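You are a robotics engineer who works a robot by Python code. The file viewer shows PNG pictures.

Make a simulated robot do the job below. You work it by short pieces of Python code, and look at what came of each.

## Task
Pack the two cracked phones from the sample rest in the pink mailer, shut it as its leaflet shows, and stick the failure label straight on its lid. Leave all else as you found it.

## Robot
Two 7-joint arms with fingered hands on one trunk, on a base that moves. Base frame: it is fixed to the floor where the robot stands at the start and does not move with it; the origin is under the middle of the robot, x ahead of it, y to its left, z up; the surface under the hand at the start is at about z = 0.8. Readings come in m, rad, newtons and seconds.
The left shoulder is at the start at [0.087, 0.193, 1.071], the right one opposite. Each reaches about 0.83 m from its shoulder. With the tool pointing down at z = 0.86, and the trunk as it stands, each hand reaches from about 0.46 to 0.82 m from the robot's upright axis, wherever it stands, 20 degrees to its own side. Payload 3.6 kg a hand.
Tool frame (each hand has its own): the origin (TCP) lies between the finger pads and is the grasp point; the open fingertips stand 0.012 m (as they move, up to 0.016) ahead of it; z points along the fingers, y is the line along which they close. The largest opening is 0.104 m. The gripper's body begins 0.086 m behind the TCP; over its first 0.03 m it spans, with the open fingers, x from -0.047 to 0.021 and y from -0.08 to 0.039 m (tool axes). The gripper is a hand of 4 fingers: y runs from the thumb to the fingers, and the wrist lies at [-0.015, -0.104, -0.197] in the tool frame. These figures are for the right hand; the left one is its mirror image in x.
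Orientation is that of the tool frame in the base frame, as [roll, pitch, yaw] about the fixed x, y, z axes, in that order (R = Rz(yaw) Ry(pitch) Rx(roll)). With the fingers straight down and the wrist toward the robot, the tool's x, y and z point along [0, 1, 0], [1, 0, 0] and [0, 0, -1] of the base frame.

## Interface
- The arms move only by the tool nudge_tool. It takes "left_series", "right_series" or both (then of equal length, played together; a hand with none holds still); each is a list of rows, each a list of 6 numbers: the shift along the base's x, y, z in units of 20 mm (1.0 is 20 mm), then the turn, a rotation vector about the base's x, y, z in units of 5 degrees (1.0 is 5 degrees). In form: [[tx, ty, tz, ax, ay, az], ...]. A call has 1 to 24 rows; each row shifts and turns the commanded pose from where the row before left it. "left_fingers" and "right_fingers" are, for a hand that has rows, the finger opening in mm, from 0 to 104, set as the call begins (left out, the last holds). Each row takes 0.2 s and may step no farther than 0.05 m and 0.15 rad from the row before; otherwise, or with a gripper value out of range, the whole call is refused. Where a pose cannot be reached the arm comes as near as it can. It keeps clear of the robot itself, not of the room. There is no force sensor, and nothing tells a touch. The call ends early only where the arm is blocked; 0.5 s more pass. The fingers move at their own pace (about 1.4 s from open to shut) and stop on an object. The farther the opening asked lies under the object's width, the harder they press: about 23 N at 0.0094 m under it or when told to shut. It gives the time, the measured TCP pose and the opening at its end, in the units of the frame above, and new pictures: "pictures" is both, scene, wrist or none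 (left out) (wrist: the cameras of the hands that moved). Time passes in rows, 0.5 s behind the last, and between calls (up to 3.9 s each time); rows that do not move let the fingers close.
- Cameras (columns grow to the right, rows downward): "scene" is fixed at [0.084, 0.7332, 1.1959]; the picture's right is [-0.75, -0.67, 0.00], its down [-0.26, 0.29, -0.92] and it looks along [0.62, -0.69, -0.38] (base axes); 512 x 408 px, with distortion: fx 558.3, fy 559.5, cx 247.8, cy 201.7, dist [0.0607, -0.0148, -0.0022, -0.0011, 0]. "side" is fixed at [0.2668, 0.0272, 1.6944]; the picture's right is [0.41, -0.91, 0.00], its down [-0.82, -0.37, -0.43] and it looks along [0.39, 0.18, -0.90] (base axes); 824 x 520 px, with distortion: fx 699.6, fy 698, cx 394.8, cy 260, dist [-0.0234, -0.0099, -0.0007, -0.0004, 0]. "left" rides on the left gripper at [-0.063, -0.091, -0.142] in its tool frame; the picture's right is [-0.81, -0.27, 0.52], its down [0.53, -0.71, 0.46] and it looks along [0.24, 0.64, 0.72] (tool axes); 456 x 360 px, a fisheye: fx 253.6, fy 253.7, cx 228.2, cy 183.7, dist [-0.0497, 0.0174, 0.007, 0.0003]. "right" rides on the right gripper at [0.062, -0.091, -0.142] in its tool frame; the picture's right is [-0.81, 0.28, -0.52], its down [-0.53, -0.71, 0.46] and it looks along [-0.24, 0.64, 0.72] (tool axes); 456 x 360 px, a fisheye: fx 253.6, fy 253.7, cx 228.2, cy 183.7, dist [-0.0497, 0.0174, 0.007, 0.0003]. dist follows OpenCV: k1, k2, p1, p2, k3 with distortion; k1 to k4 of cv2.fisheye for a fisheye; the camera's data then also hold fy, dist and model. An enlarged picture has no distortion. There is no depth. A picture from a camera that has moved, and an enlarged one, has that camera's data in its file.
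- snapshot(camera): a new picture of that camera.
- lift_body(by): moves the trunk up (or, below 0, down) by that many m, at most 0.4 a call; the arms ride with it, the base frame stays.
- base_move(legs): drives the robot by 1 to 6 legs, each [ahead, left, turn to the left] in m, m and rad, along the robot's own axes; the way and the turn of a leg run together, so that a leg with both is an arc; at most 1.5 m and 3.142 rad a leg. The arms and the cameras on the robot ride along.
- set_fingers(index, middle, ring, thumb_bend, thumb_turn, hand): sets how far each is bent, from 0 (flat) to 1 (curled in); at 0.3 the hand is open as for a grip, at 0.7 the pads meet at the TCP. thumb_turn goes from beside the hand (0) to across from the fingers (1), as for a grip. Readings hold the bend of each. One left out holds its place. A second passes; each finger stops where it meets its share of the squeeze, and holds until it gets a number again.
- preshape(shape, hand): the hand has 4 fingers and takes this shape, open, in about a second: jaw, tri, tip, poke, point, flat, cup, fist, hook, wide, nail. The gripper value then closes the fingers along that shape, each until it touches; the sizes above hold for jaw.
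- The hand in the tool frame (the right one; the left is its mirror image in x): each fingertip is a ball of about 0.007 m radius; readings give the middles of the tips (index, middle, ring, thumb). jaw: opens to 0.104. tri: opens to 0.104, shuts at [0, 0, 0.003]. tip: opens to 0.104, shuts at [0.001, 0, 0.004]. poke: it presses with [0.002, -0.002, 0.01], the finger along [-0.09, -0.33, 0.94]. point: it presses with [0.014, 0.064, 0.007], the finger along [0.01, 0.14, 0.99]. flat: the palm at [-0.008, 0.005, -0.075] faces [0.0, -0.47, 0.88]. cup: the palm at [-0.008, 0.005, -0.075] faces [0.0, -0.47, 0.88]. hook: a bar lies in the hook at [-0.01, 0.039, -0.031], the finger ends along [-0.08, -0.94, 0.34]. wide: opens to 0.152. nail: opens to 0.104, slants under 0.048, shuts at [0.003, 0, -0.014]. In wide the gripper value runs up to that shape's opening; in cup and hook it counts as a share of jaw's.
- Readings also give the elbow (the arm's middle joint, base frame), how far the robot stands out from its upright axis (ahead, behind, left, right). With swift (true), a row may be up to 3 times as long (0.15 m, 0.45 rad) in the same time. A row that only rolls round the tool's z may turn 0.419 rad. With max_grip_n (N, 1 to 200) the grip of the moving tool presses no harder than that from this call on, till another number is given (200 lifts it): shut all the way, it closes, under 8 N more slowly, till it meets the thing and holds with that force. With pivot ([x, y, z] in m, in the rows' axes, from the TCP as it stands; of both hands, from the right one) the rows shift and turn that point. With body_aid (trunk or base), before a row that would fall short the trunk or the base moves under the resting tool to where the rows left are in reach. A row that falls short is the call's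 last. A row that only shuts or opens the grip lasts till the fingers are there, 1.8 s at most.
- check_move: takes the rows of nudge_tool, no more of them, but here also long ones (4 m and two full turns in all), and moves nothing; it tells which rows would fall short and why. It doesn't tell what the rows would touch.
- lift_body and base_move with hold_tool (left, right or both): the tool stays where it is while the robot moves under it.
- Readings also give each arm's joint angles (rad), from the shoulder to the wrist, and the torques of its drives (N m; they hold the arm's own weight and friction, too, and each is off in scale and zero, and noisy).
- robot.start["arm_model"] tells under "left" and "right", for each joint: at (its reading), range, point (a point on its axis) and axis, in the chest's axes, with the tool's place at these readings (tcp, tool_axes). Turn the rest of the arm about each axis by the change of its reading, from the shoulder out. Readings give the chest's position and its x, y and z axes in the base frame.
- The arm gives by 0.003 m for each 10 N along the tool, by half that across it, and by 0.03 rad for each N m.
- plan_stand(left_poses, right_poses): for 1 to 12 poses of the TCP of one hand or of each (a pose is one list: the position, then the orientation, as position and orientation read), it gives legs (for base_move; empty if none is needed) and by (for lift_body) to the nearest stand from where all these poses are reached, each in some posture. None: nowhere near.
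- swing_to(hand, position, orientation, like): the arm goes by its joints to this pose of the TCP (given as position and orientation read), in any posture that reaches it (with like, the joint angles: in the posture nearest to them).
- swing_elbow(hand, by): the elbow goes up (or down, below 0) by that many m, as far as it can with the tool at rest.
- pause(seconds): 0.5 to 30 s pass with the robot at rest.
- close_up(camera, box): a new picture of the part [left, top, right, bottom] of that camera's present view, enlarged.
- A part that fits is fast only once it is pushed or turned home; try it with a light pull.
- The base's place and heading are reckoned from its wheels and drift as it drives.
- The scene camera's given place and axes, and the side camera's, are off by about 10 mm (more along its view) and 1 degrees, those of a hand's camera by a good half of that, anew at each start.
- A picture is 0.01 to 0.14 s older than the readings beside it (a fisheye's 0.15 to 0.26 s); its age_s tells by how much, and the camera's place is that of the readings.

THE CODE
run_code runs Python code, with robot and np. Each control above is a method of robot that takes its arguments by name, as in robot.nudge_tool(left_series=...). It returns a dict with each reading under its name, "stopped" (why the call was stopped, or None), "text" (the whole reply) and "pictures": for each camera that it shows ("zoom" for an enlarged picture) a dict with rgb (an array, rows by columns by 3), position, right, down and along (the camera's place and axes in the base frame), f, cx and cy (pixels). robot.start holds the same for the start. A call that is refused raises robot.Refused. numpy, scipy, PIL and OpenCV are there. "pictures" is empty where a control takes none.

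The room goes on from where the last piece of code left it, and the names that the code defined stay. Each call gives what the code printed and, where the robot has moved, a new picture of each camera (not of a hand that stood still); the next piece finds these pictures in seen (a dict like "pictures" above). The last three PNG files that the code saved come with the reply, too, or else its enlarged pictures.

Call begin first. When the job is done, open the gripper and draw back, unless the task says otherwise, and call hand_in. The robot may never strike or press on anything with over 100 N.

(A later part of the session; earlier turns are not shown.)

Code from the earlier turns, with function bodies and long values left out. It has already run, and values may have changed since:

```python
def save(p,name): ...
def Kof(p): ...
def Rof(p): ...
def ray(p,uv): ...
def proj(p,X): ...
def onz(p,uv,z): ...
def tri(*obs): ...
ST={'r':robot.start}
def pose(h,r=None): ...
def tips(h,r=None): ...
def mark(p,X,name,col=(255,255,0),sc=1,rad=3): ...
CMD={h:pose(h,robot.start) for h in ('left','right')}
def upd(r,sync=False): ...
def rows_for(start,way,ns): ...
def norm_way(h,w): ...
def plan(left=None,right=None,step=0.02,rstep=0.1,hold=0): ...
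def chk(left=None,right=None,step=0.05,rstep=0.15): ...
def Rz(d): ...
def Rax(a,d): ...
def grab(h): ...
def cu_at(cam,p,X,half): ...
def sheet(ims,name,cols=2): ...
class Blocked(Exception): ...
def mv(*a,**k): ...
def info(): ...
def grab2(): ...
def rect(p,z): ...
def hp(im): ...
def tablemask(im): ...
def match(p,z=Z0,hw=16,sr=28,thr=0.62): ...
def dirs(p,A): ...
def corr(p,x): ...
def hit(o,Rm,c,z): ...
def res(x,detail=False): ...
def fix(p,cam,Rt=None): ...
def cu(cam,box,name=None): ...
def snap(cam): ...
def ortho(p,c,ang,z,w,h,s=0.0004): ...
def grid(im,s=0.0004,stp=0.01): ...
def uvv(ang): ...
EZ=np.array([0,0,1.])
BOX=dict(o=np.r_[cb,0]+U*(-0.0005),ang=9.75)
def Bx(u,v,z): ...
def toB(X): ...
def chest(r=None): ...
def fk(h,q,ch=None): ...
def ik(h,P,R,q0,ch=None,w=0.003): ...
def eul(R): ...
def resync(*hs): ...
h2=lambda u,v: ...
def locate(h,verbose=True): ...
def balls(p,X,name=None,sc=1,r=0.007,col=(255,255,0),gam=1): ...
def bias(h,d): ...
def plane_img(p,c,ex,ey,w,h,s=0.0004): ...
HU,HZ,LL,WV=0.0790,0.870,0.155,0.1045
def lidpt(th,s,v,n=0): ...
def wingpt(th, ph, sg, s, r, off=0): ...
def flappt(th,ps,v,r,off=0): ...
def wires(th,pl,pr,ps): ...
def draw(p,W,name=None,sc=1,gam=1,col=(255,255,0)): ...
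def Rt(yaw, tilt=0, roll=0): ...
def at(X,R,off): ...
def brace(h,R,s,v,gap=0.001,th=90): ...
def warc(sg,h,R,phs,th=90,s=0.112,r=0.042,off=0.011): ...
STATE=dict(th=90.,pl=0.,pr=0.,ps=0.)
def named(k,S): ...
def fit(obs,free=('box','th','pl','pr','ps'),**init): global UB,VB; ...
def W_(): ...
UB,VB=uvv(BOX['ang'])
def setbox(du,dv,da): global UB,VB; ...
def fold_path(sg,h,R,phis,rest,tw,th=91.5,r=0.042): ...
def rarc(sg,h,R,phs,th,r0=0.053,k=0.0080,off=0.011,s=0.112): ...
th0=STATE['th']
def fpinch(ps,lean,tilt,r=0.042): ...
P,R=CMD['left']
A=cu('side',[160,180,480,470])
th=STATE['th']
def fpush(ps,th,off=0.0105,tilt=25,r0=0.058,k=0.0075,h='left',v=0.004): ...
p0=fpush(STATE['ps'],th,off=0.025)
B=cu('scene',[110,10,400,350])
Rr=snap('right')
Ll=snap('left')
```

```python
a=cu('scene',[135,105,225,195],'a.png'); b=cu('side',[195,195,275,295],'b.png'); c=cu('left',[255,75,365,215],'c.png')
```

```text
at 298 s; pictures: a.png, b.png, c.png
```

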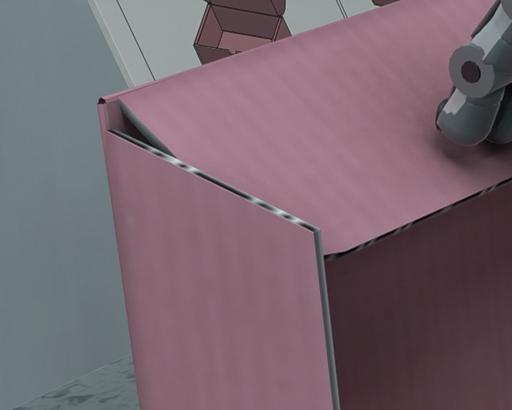

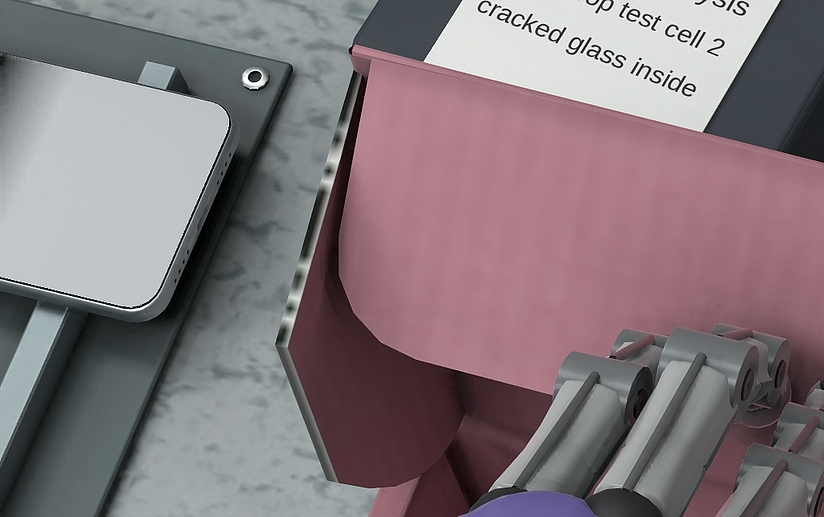

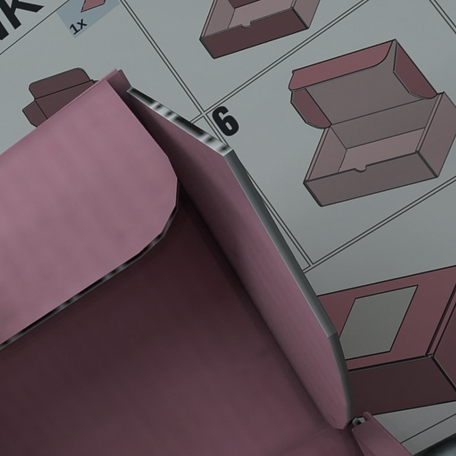

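```python
mv(left=[fpush(p,th,off=0.008,k=0.007) for p in (143,148,153,158)],step=0.008,hold=5)
B1=cu('scene',[110,10,400,350]); L1=snap('left')
mv(left=[fpush(p,th,off=0.011,k=0.007) for p in (148,135,120,108)]+[fpush(100,th,off=0.035,k=0.007)],step=0.01,hold=2)
B=cu('scene',[110,10,400,350]); Ll=snap('left'); A=cu('side',[160,180,480,470])
sheet([draw(B1,wires(th+3,91,88,145)),draw(B,wires(th,91,88,105))],'a.png'); sheet([draw(L1,wires(th+3,91,88,145),sc=2,gam=0.7),draw(Ll,wires(th,91,88,105),sc=2,gam=0.7)],'b.png'); draw(A,wires(th,91,88,105),'c.png')
```

```text
left at [0.4806 0.2281 0.9742] err mm [0.8 0.2 2.6] rot err deg [ 0.3 -0.6 -0.1] grip 0.0957
left at [0.4597 0.2248 1.033 ] err mm [ 1.2 -1.3 -1.4] rot err deg [ 0.2  0.1 -0.2] grip 0.0968
at 305 s; pictures: scene, left, side, a.png, b.png, c.png
```

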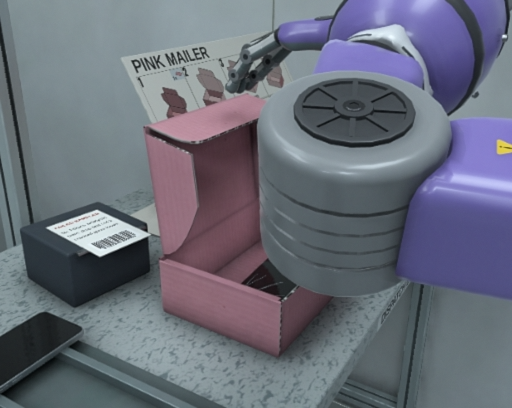

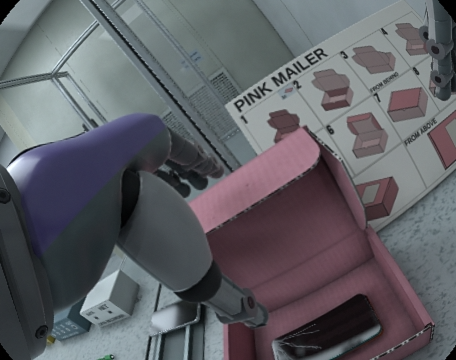

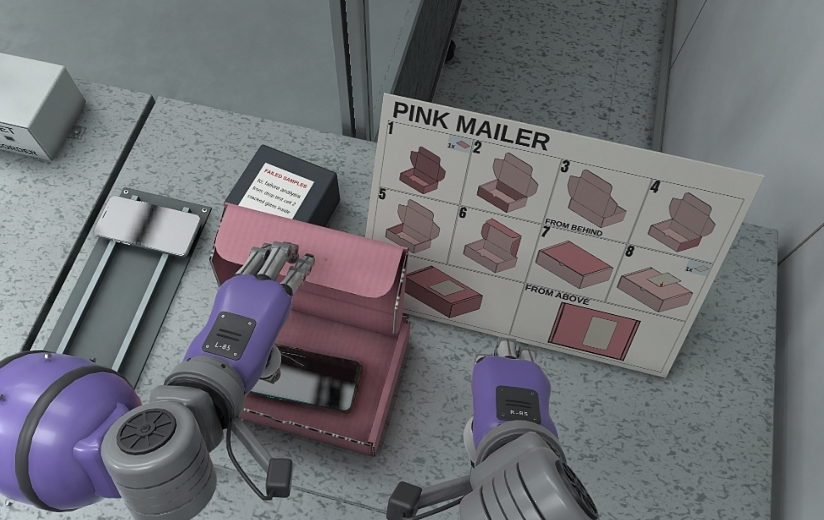

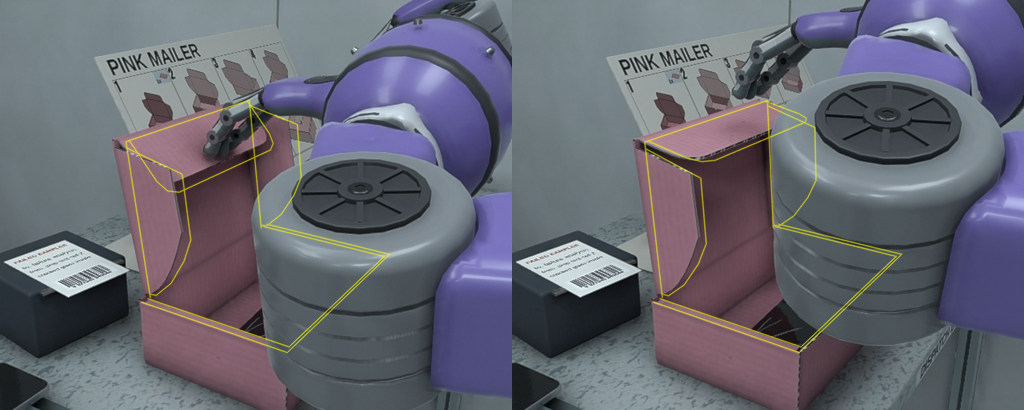

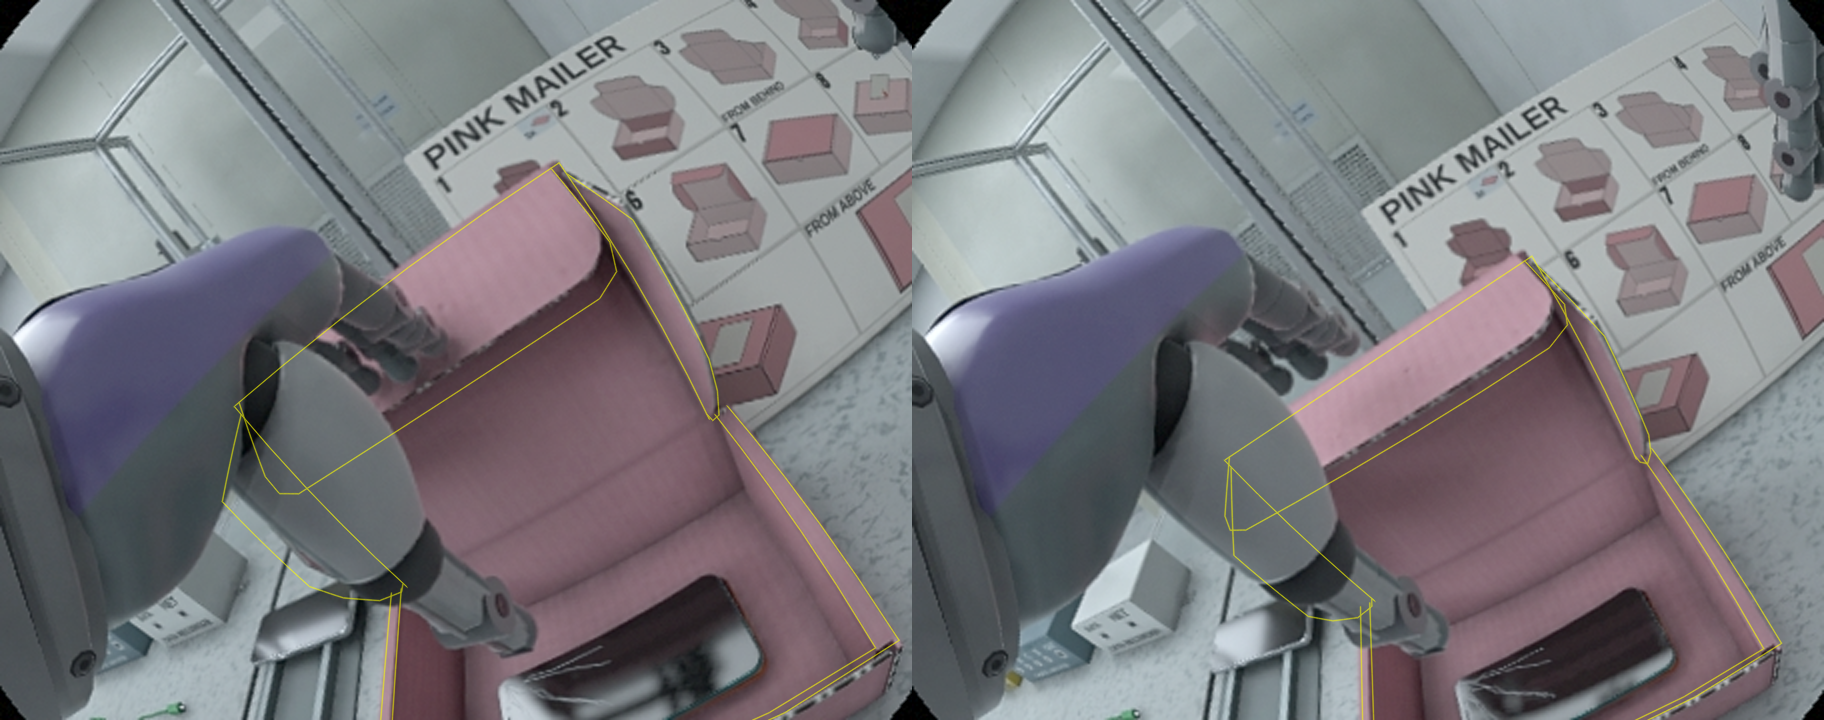

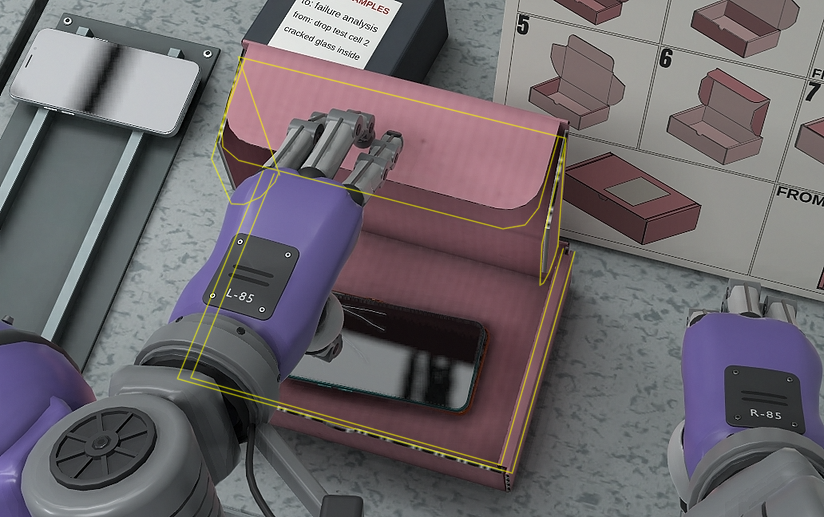

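```python
mv(left=(Bx(-0.03,0.03,1.14),Rt(0,10)),step=0.02)
A=cu('side',[160,180,480,470]); B=cu('scene',[110,80,330,300]); Rr=cu('right',[20,0,230,210])
balls(A,[],'a.png'); balls(B,[],'b.png',sc=2); balls(Rr,[],'c.png',sc=2)
```

```text
left at [0.4363 0.2565 1.1391] err mm [ 1.3 -2.2 -0.9] rot err deg [-0.1  0.  -0.3] grip 0.0968
at 309 s; pictures: scene, left, side, a.png, b.png, c.png
```

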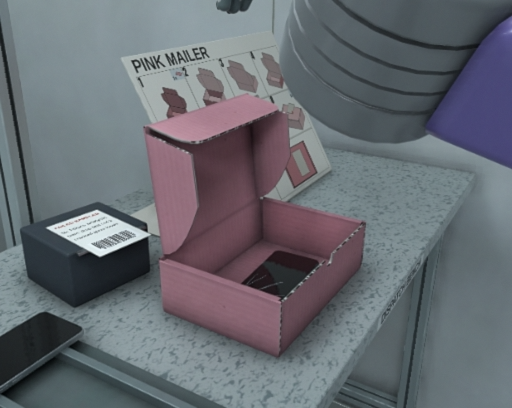

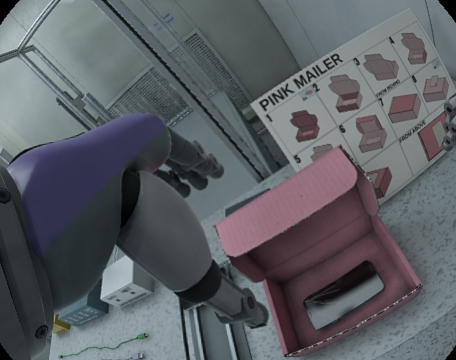

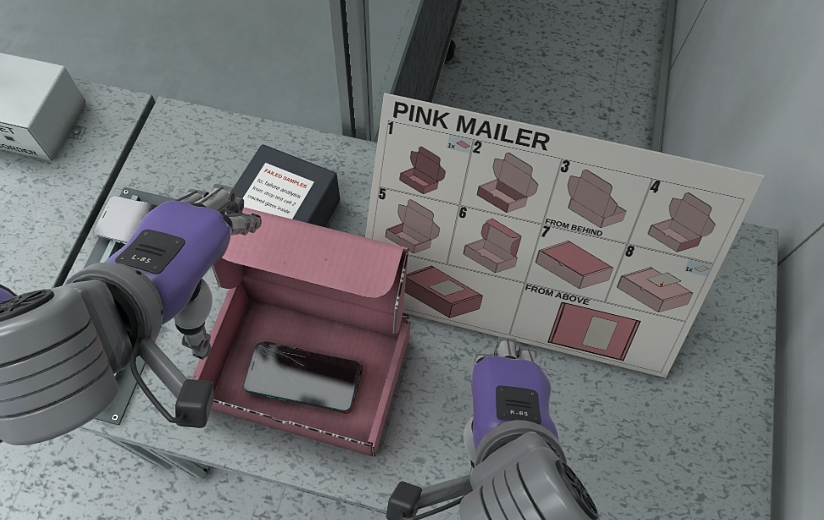

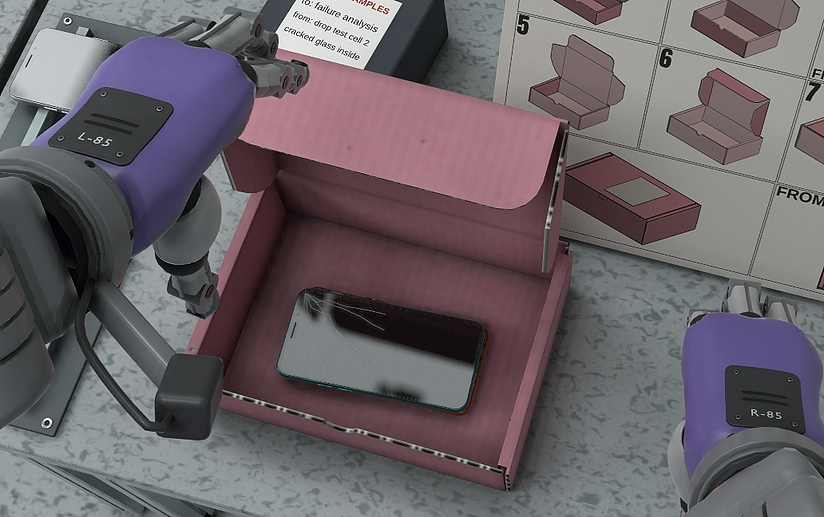

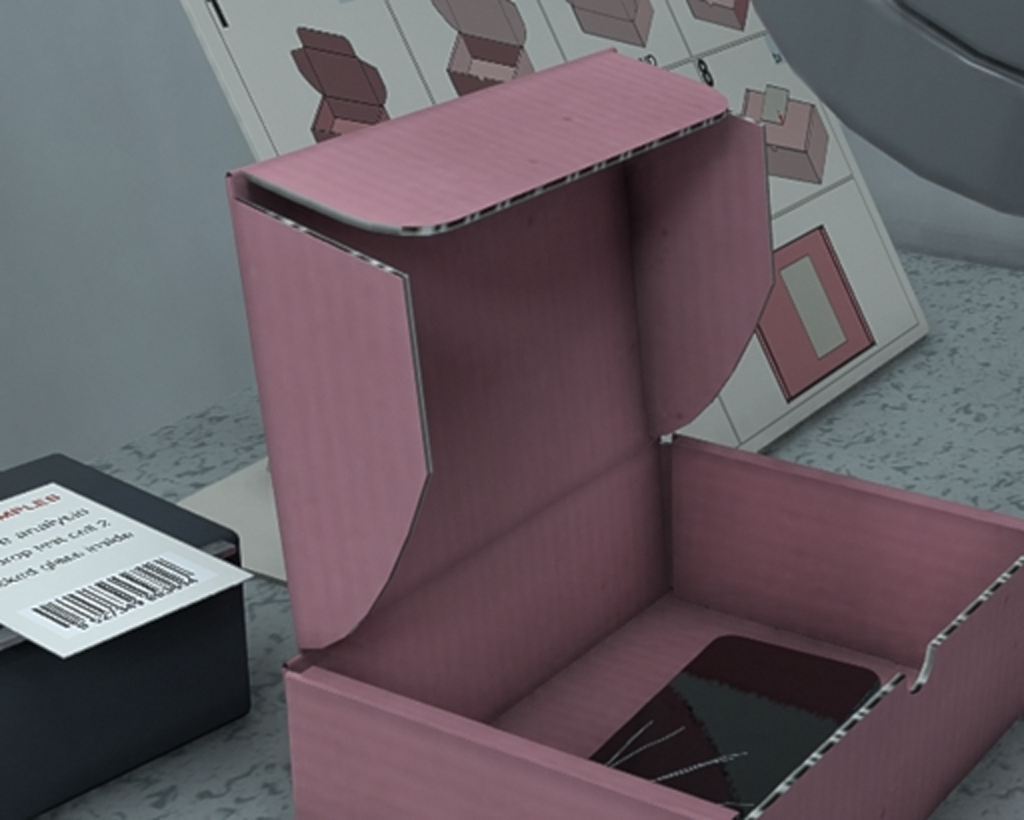

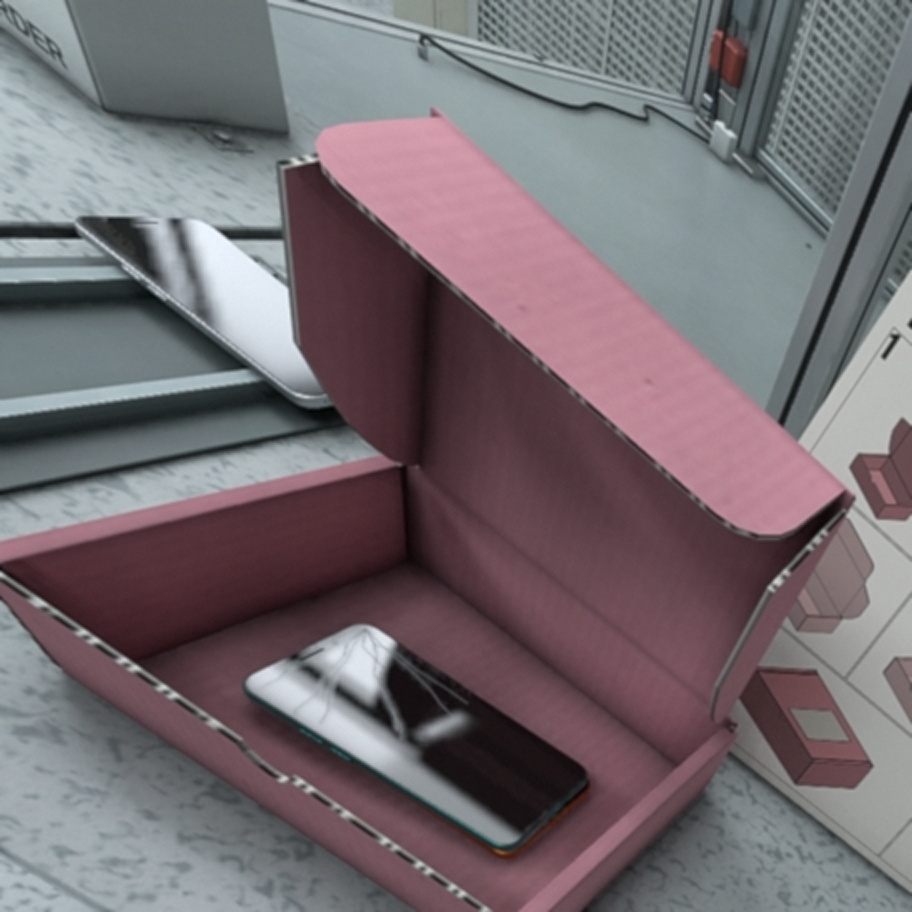

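```python
fit([(A,{'FR':(513,472),'BR':(572,248),'wR':(546,230),'wRb':(545,273),'lR':(568,123)}),(B,{'BL':h2(285,668),'wL':h2(406,274),'wLb':h2(430,471),'lL':h2(230,176),'lR':h2(612,52),'wR':h2(762,124),'wRb':h2(772,276)})],free=('box','th','pl','pr'))
def line_uz(o1,o2):
    # intersection of two view planes that both contain a line along V
    M=[];b=[]
    for p,uv in (o1,o2):
        o,d=ray(p,uv); n=np.cross(d,VB); n/=np.linalg.norm(n); M.append([n@UB,n[2]]); b.append(n@(o-BOX['o']))
    return np.linalg.solve(M,b)
tip=line_uz((A,(400,181)),(B,h2(570,178))); print('tip outer edge',tip,'radius',np.hypot(tip[0]-HU,tip[1]-HZ))
tip2=line_uz((Rr,h2(535,358)),(A,(400,181))); print(tip2,np.hypot(tip2[0]-HU,tip2[1]-HZ))
top=line_uz((A,(450,93)),(B,h2(420,111))); print('lid top',top,np.hypot(top[0]-HU,top[1]-HZ))
fw=line_uz((A,(430,447)),(B,h2(980,597))); print('front wall',fw)
```

```text
box du,dv mm 5.3 4.6 dang -1.2 {'th': np.float64(97.4), 'pl': np.float64(92.8), 'pr': np.float64(87.9), 'ps': np.float64(70.6)} res mm [-0.4 -1.8  1.8  0.5  0.5 -1.3 -1.2  1.   1.2 -1.  -0.4  1.3 -0.1  0.3  1.1  1.9 -0.4  0.4 -0.2 -0.4  0.3 -0.3  1.4  3.9]
tip outer edge [0.0397 1.0122] radius 0.14749852284824855
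[0.0394 1.013 ] 0.1484335014729907
lid top [0.0982 1.0255] 0.15668818643757604
front wall [-0.0799  0.8675]
at 309 s; pictures: none, as the robot has not moved
```

```python
STATE['ps']=106
mv(left=[(Bx(-0.14,0.16,1.10),Rt(0,0)),(np.array([0.25,0.42,1.05]),Rt(0,0))],step=0.025)
def lpush(th,off=0.009,tilt=0,h='right',v=-0.005,s0=0.124):
    o=np.array(ST['r'][h+'_fingertips'])[1]
    return at(lidpt(th,s0+0.0075*np.radians(th),v,-off),Rt(0,tilt),o)
p0=lpush(97.4,off=0.022)
way=[(Bx(-0.02,-0.16,1.09),Rt(5,0)),(p0[0]+EZ*0.075,p0[1]),p0]
print(chk(right=way+[lpush(t) for t in (80,60,40,20,0)]))
mv(right=way[:2],step=0.02); mv(right=p0,step=0.012)
mv(right=[lpush(t) for t in range(95,54,-5)],step=0.008)
B=cu('scene',[110,80,400,370]); Ll=snap('left')
draw(B,wires(55,93,88,106),'a.png',sc=2); draw(Ll,wires(55,93,88,106),'b.png',sc=2)
```

```text
left at [0.2514 0.419  1.0487] err mm [ 1.4 -1.  -1.3] rot err deg [ 0.2 -0.  -0.1] grip 0.0968
every row is in reach
right fingertips at the last pose, as now bent (base frame): [[0.424, 0.24, 0.878], [0.428, 0.223, 0.877], [0.43, 0.206, 0.881], [0.309, 0.216, 0.879]]
right at [0.5278 0.2503 1.0788] err mm [-1.5  0.7 -3.3] rot err deg [-0.3 -0.   0.2] grip 0.0951
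right at [0.5286 0.2501 1.0048] err mm [-0.7  0.5 -2.3] rot err deg [-0.3 -0.1  0.2] grip 0.0951
right at [0.4243 0.2329 0.9843] err mm [ 1.1 -0.7 -2.6] rot err deg [-0.2 -0.3  0.3] grip 0.0945
at 324 s; pictures: scene, right, left, side, a.png, b.png
```

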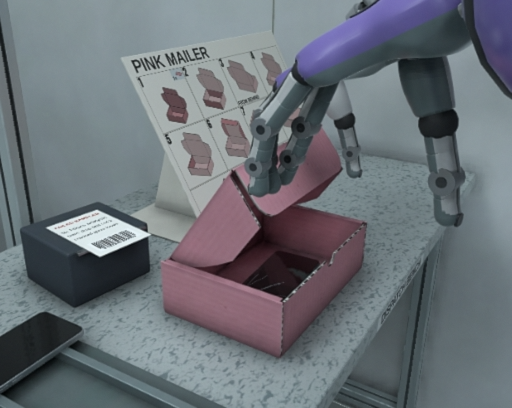

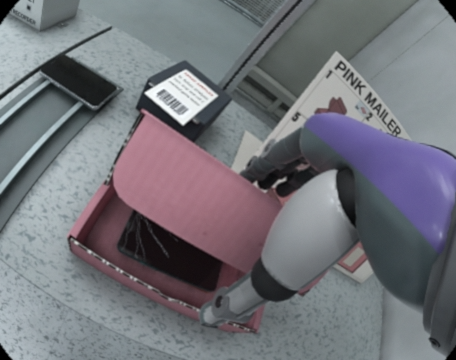

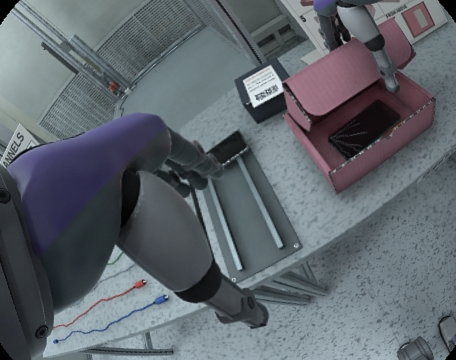

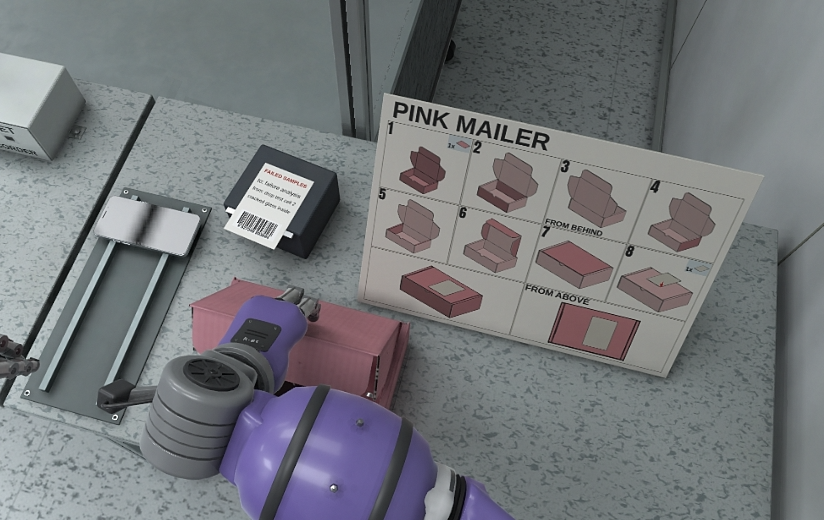

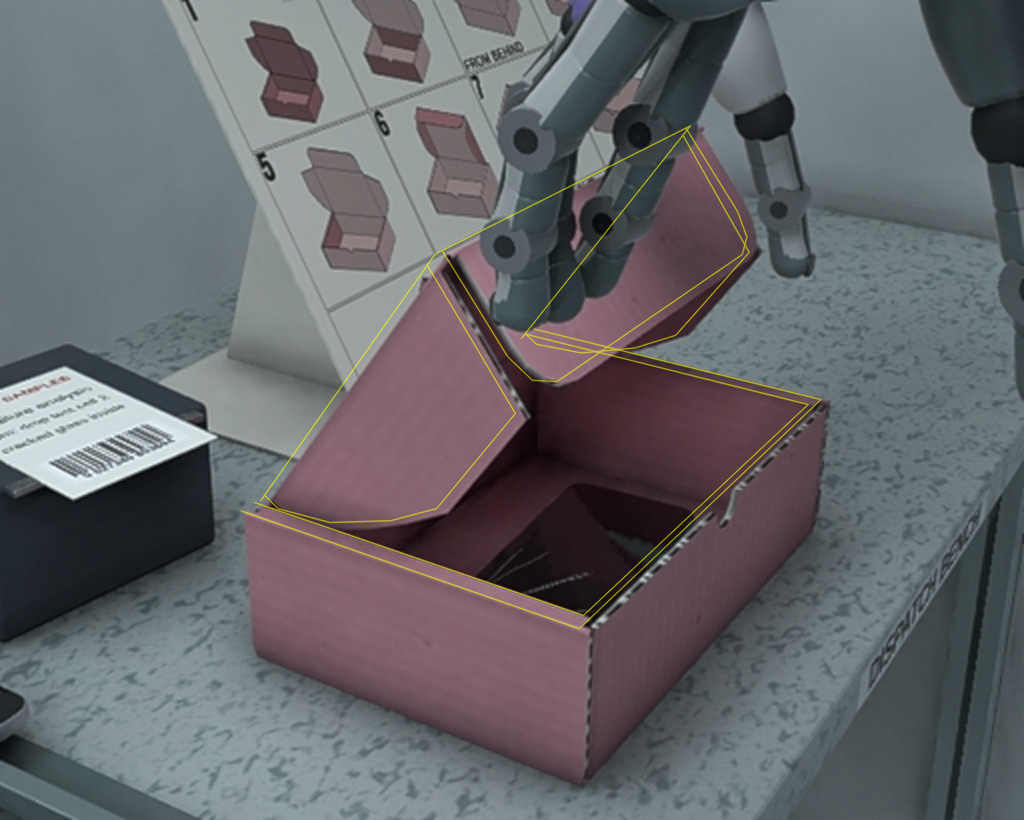

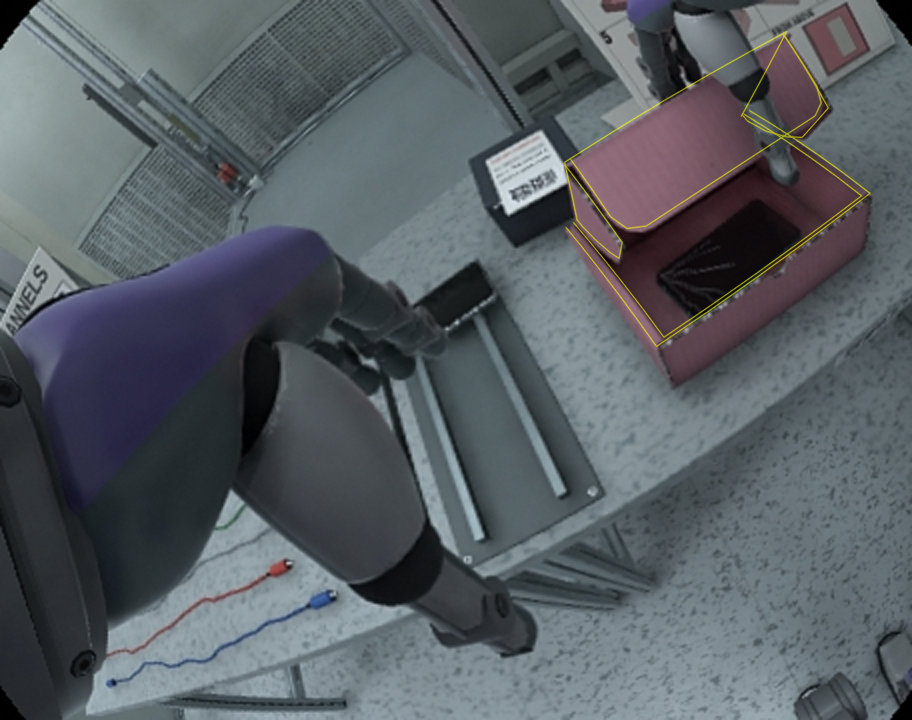

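```python
setbox(3.5,4.6,-1.2)
mv(left=(Bx(-0.20,0.13,1.03),Rt(0,0)),step=0.02)
mv(right=[lpush(t) for t in (50,45,40,35,31,27)],step=0.006)
B=cu('scene',[140,170,390,370]); Ll=cu('left',[270,0,456,200]); A=cu('side',[300,280,460,470])
balls(B,[],'a.png',sc=2); balls(Ll,[],'b.png',sc=2); balls(A,[],'c.png')
```

```text
left at [0.2531 0.3325 1.0286] err mm [ 1.  -0.4 -1.4] rot err deg [ 0.3  0.1 -0.1] grip 0.0968
right at [0.3786 0.2255 0.9375] err mm [-0.2 -0.9 -1.9] rot err deg [-0.2 -0.3  0.3] grip 0.0942
at 332 s; pictures: scene, right, left, side, a.png, b.png, c.png
```

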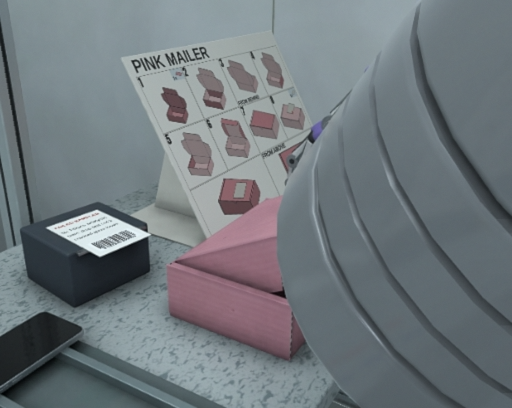

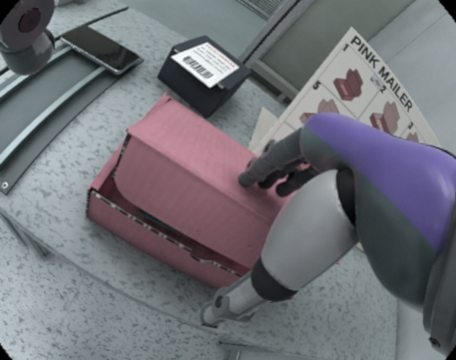

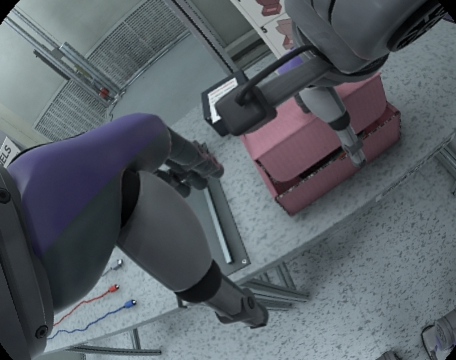

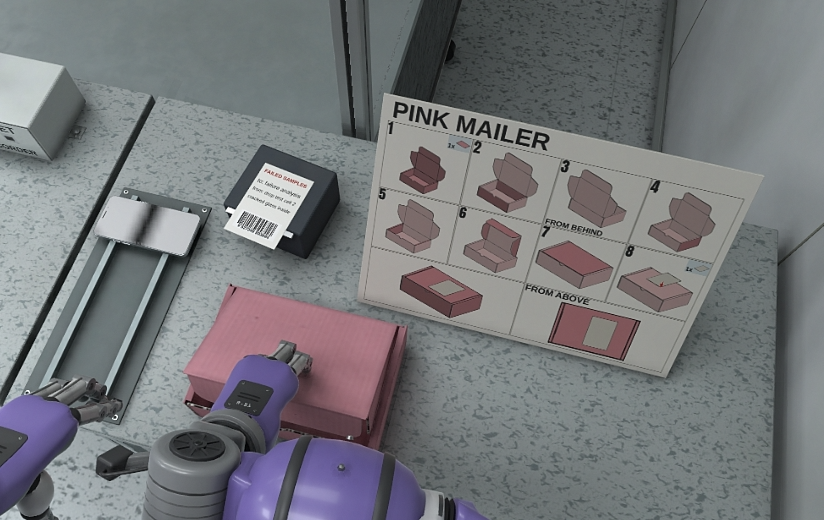

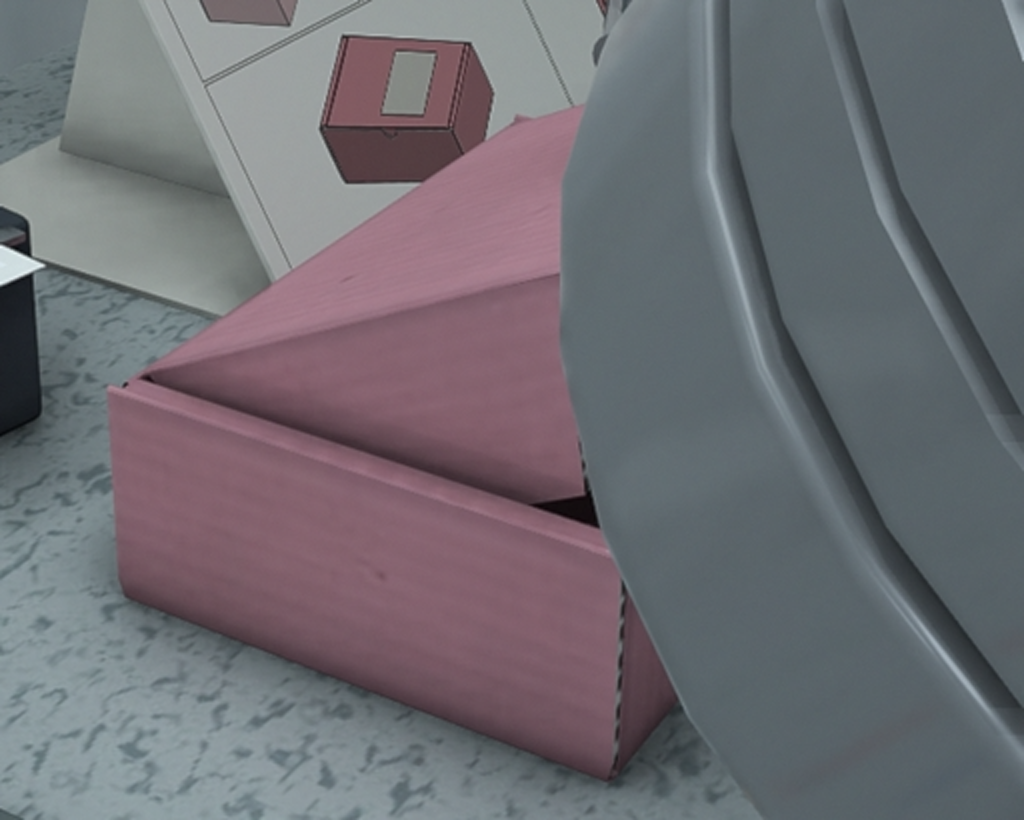

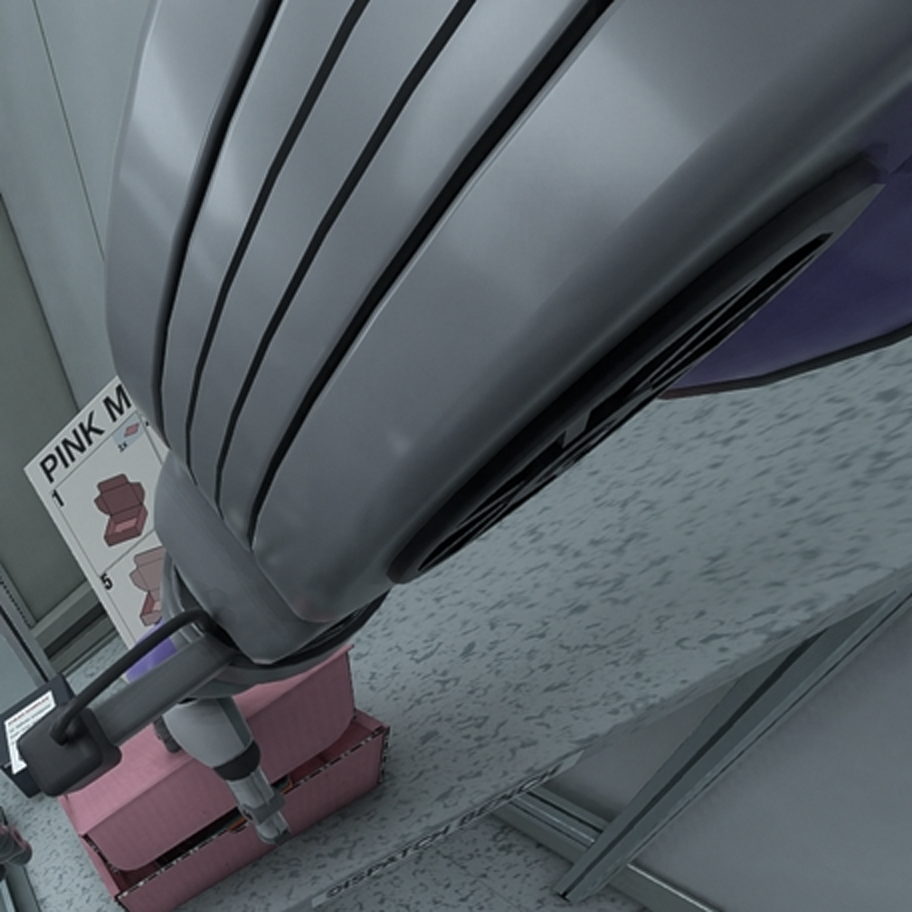

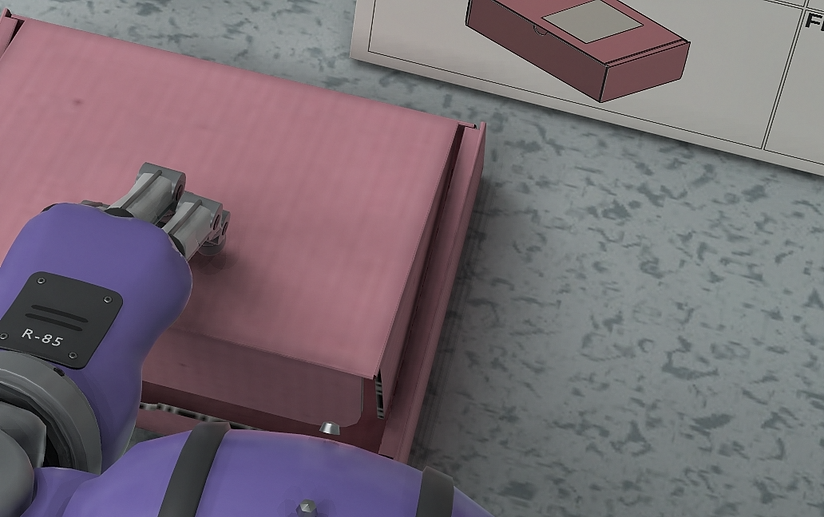

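```python
mv(left=(Bx(-0.17,0.25,1.08),Rt(0,0)),step=0.02)
setbox(-1,4.6,-1.2)
mv(right=[lpush(t) for t in (25,22,19,16,12)],step=0.005)
B=cu('scene',[140,170,390,370]); Ll=cu('left',[270,40,456,226]); Rr=cu('right',[60,110,280,330])
balls(B,[],'a.png',sc=2); balls(Ll,[],'b.png',sc=2); balls(Rr,[],'c.png',sc=2)
```

```text
left at [0.264  0.4542 1.0795] err mm [ 0.1 -1.8 -0.5] rot err deg [ 0.1  0.2 -0.2] grip 0.0968
right at [0.3633 0.2247 0.9076] err mm [-0.7  0.7 -2.1] rot err deg [-0.2 -0.2  0.3] grip 0.0947
at 339 s; pictures: scene, right, left, side, a.png, b.png, c.png
```

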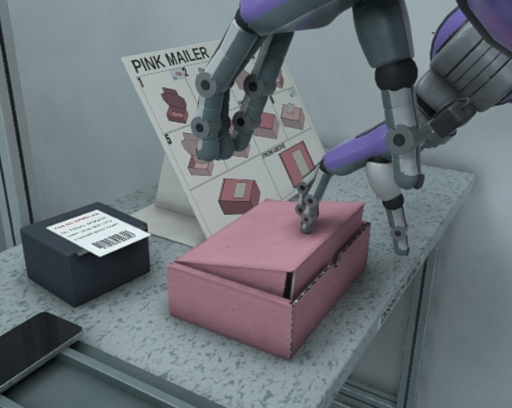

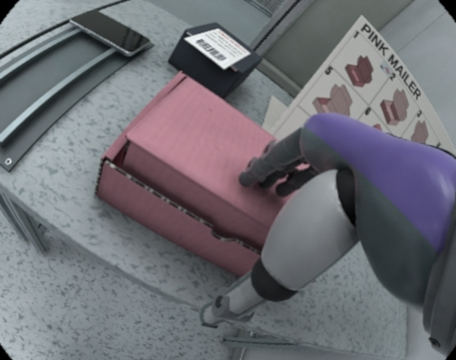

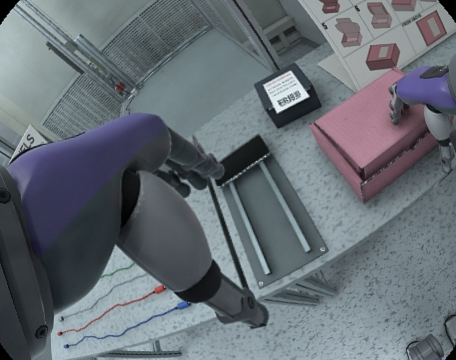

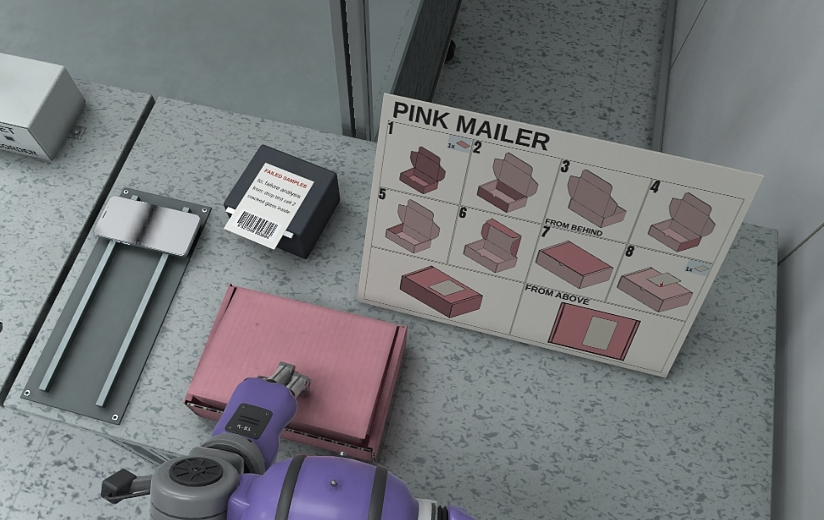

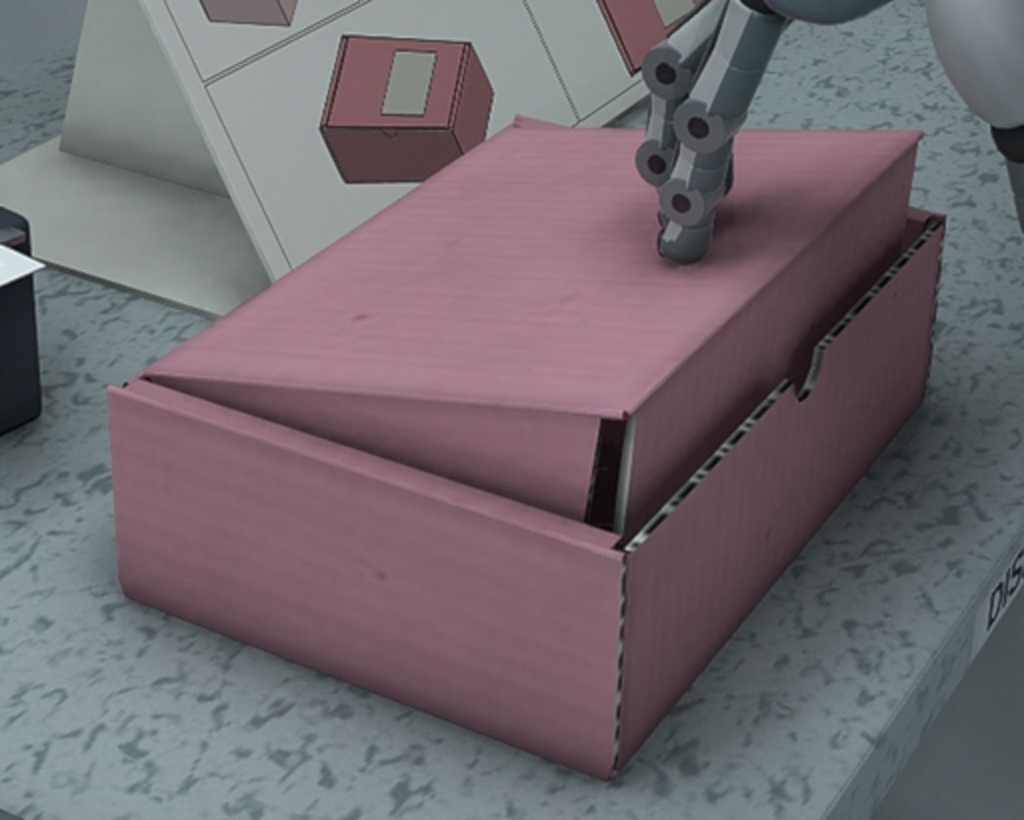

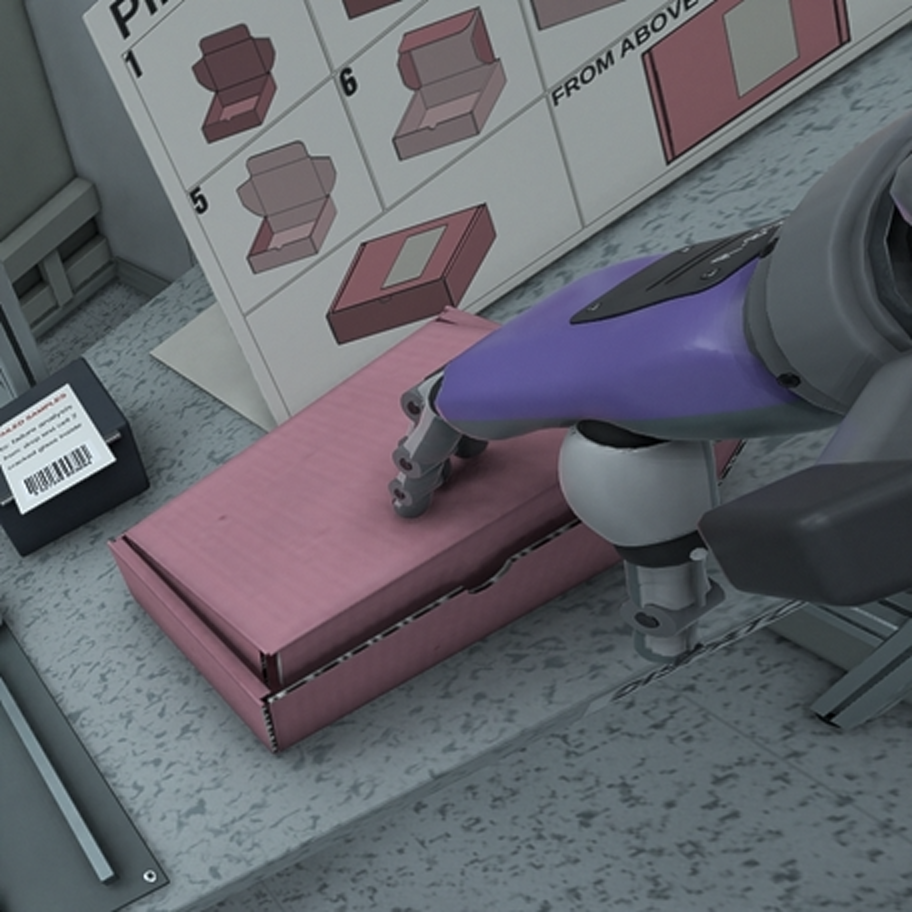

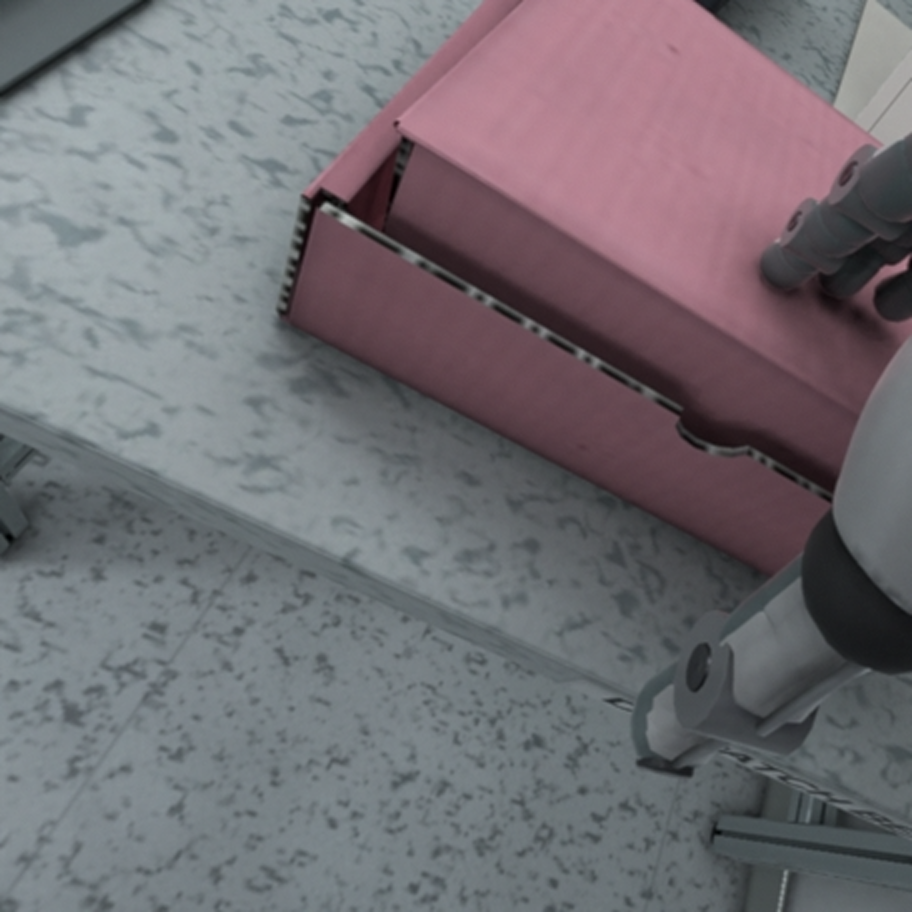

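```python
mv(right=[lpush(t) for t in (9,6,3,1,0)],step=0.004,hold=2)
B0=cu('scene',[140,170,390,370]); t0=ST['r']['right_joint torques']
mv(right=lpush(-1.5),step=0.002,hold=5); print(t0,ST['r']['right_joint torques'],toB(tips('right')))
B1=cu('scene',[140,170,390,370])
sheet([draw(B0,[]),draw(B1,[])],'a.png')
```

```text
right at [0.3598 0.2243 0.8815] err mm [-1.2  0.8 -2.3] rot err deg [-0.2 -0.3  0.3] grip 0.0942
right at [0.3583 0.2225 0.8774] err mm [-1.5 -1.2 -2.3] rot err deg [-0.2 -0.2  0.3] grip 0.0947
[14.16, 0.77, 6.59, -0.09, -0.44, 0.29, -0.11] [14.14, 0.35, 6.69, 0.09, -0.42, 0.18, -0.05] [[-0.0476  0.0112  0.8741]
 [-0.0477 -0.0058  0.8731]
 [-0.0475 -0.0228  0.8773]
 [-0.1663  0.0043  0.8758]]
at 346 s; pictures: scene, right, side, a.png
```

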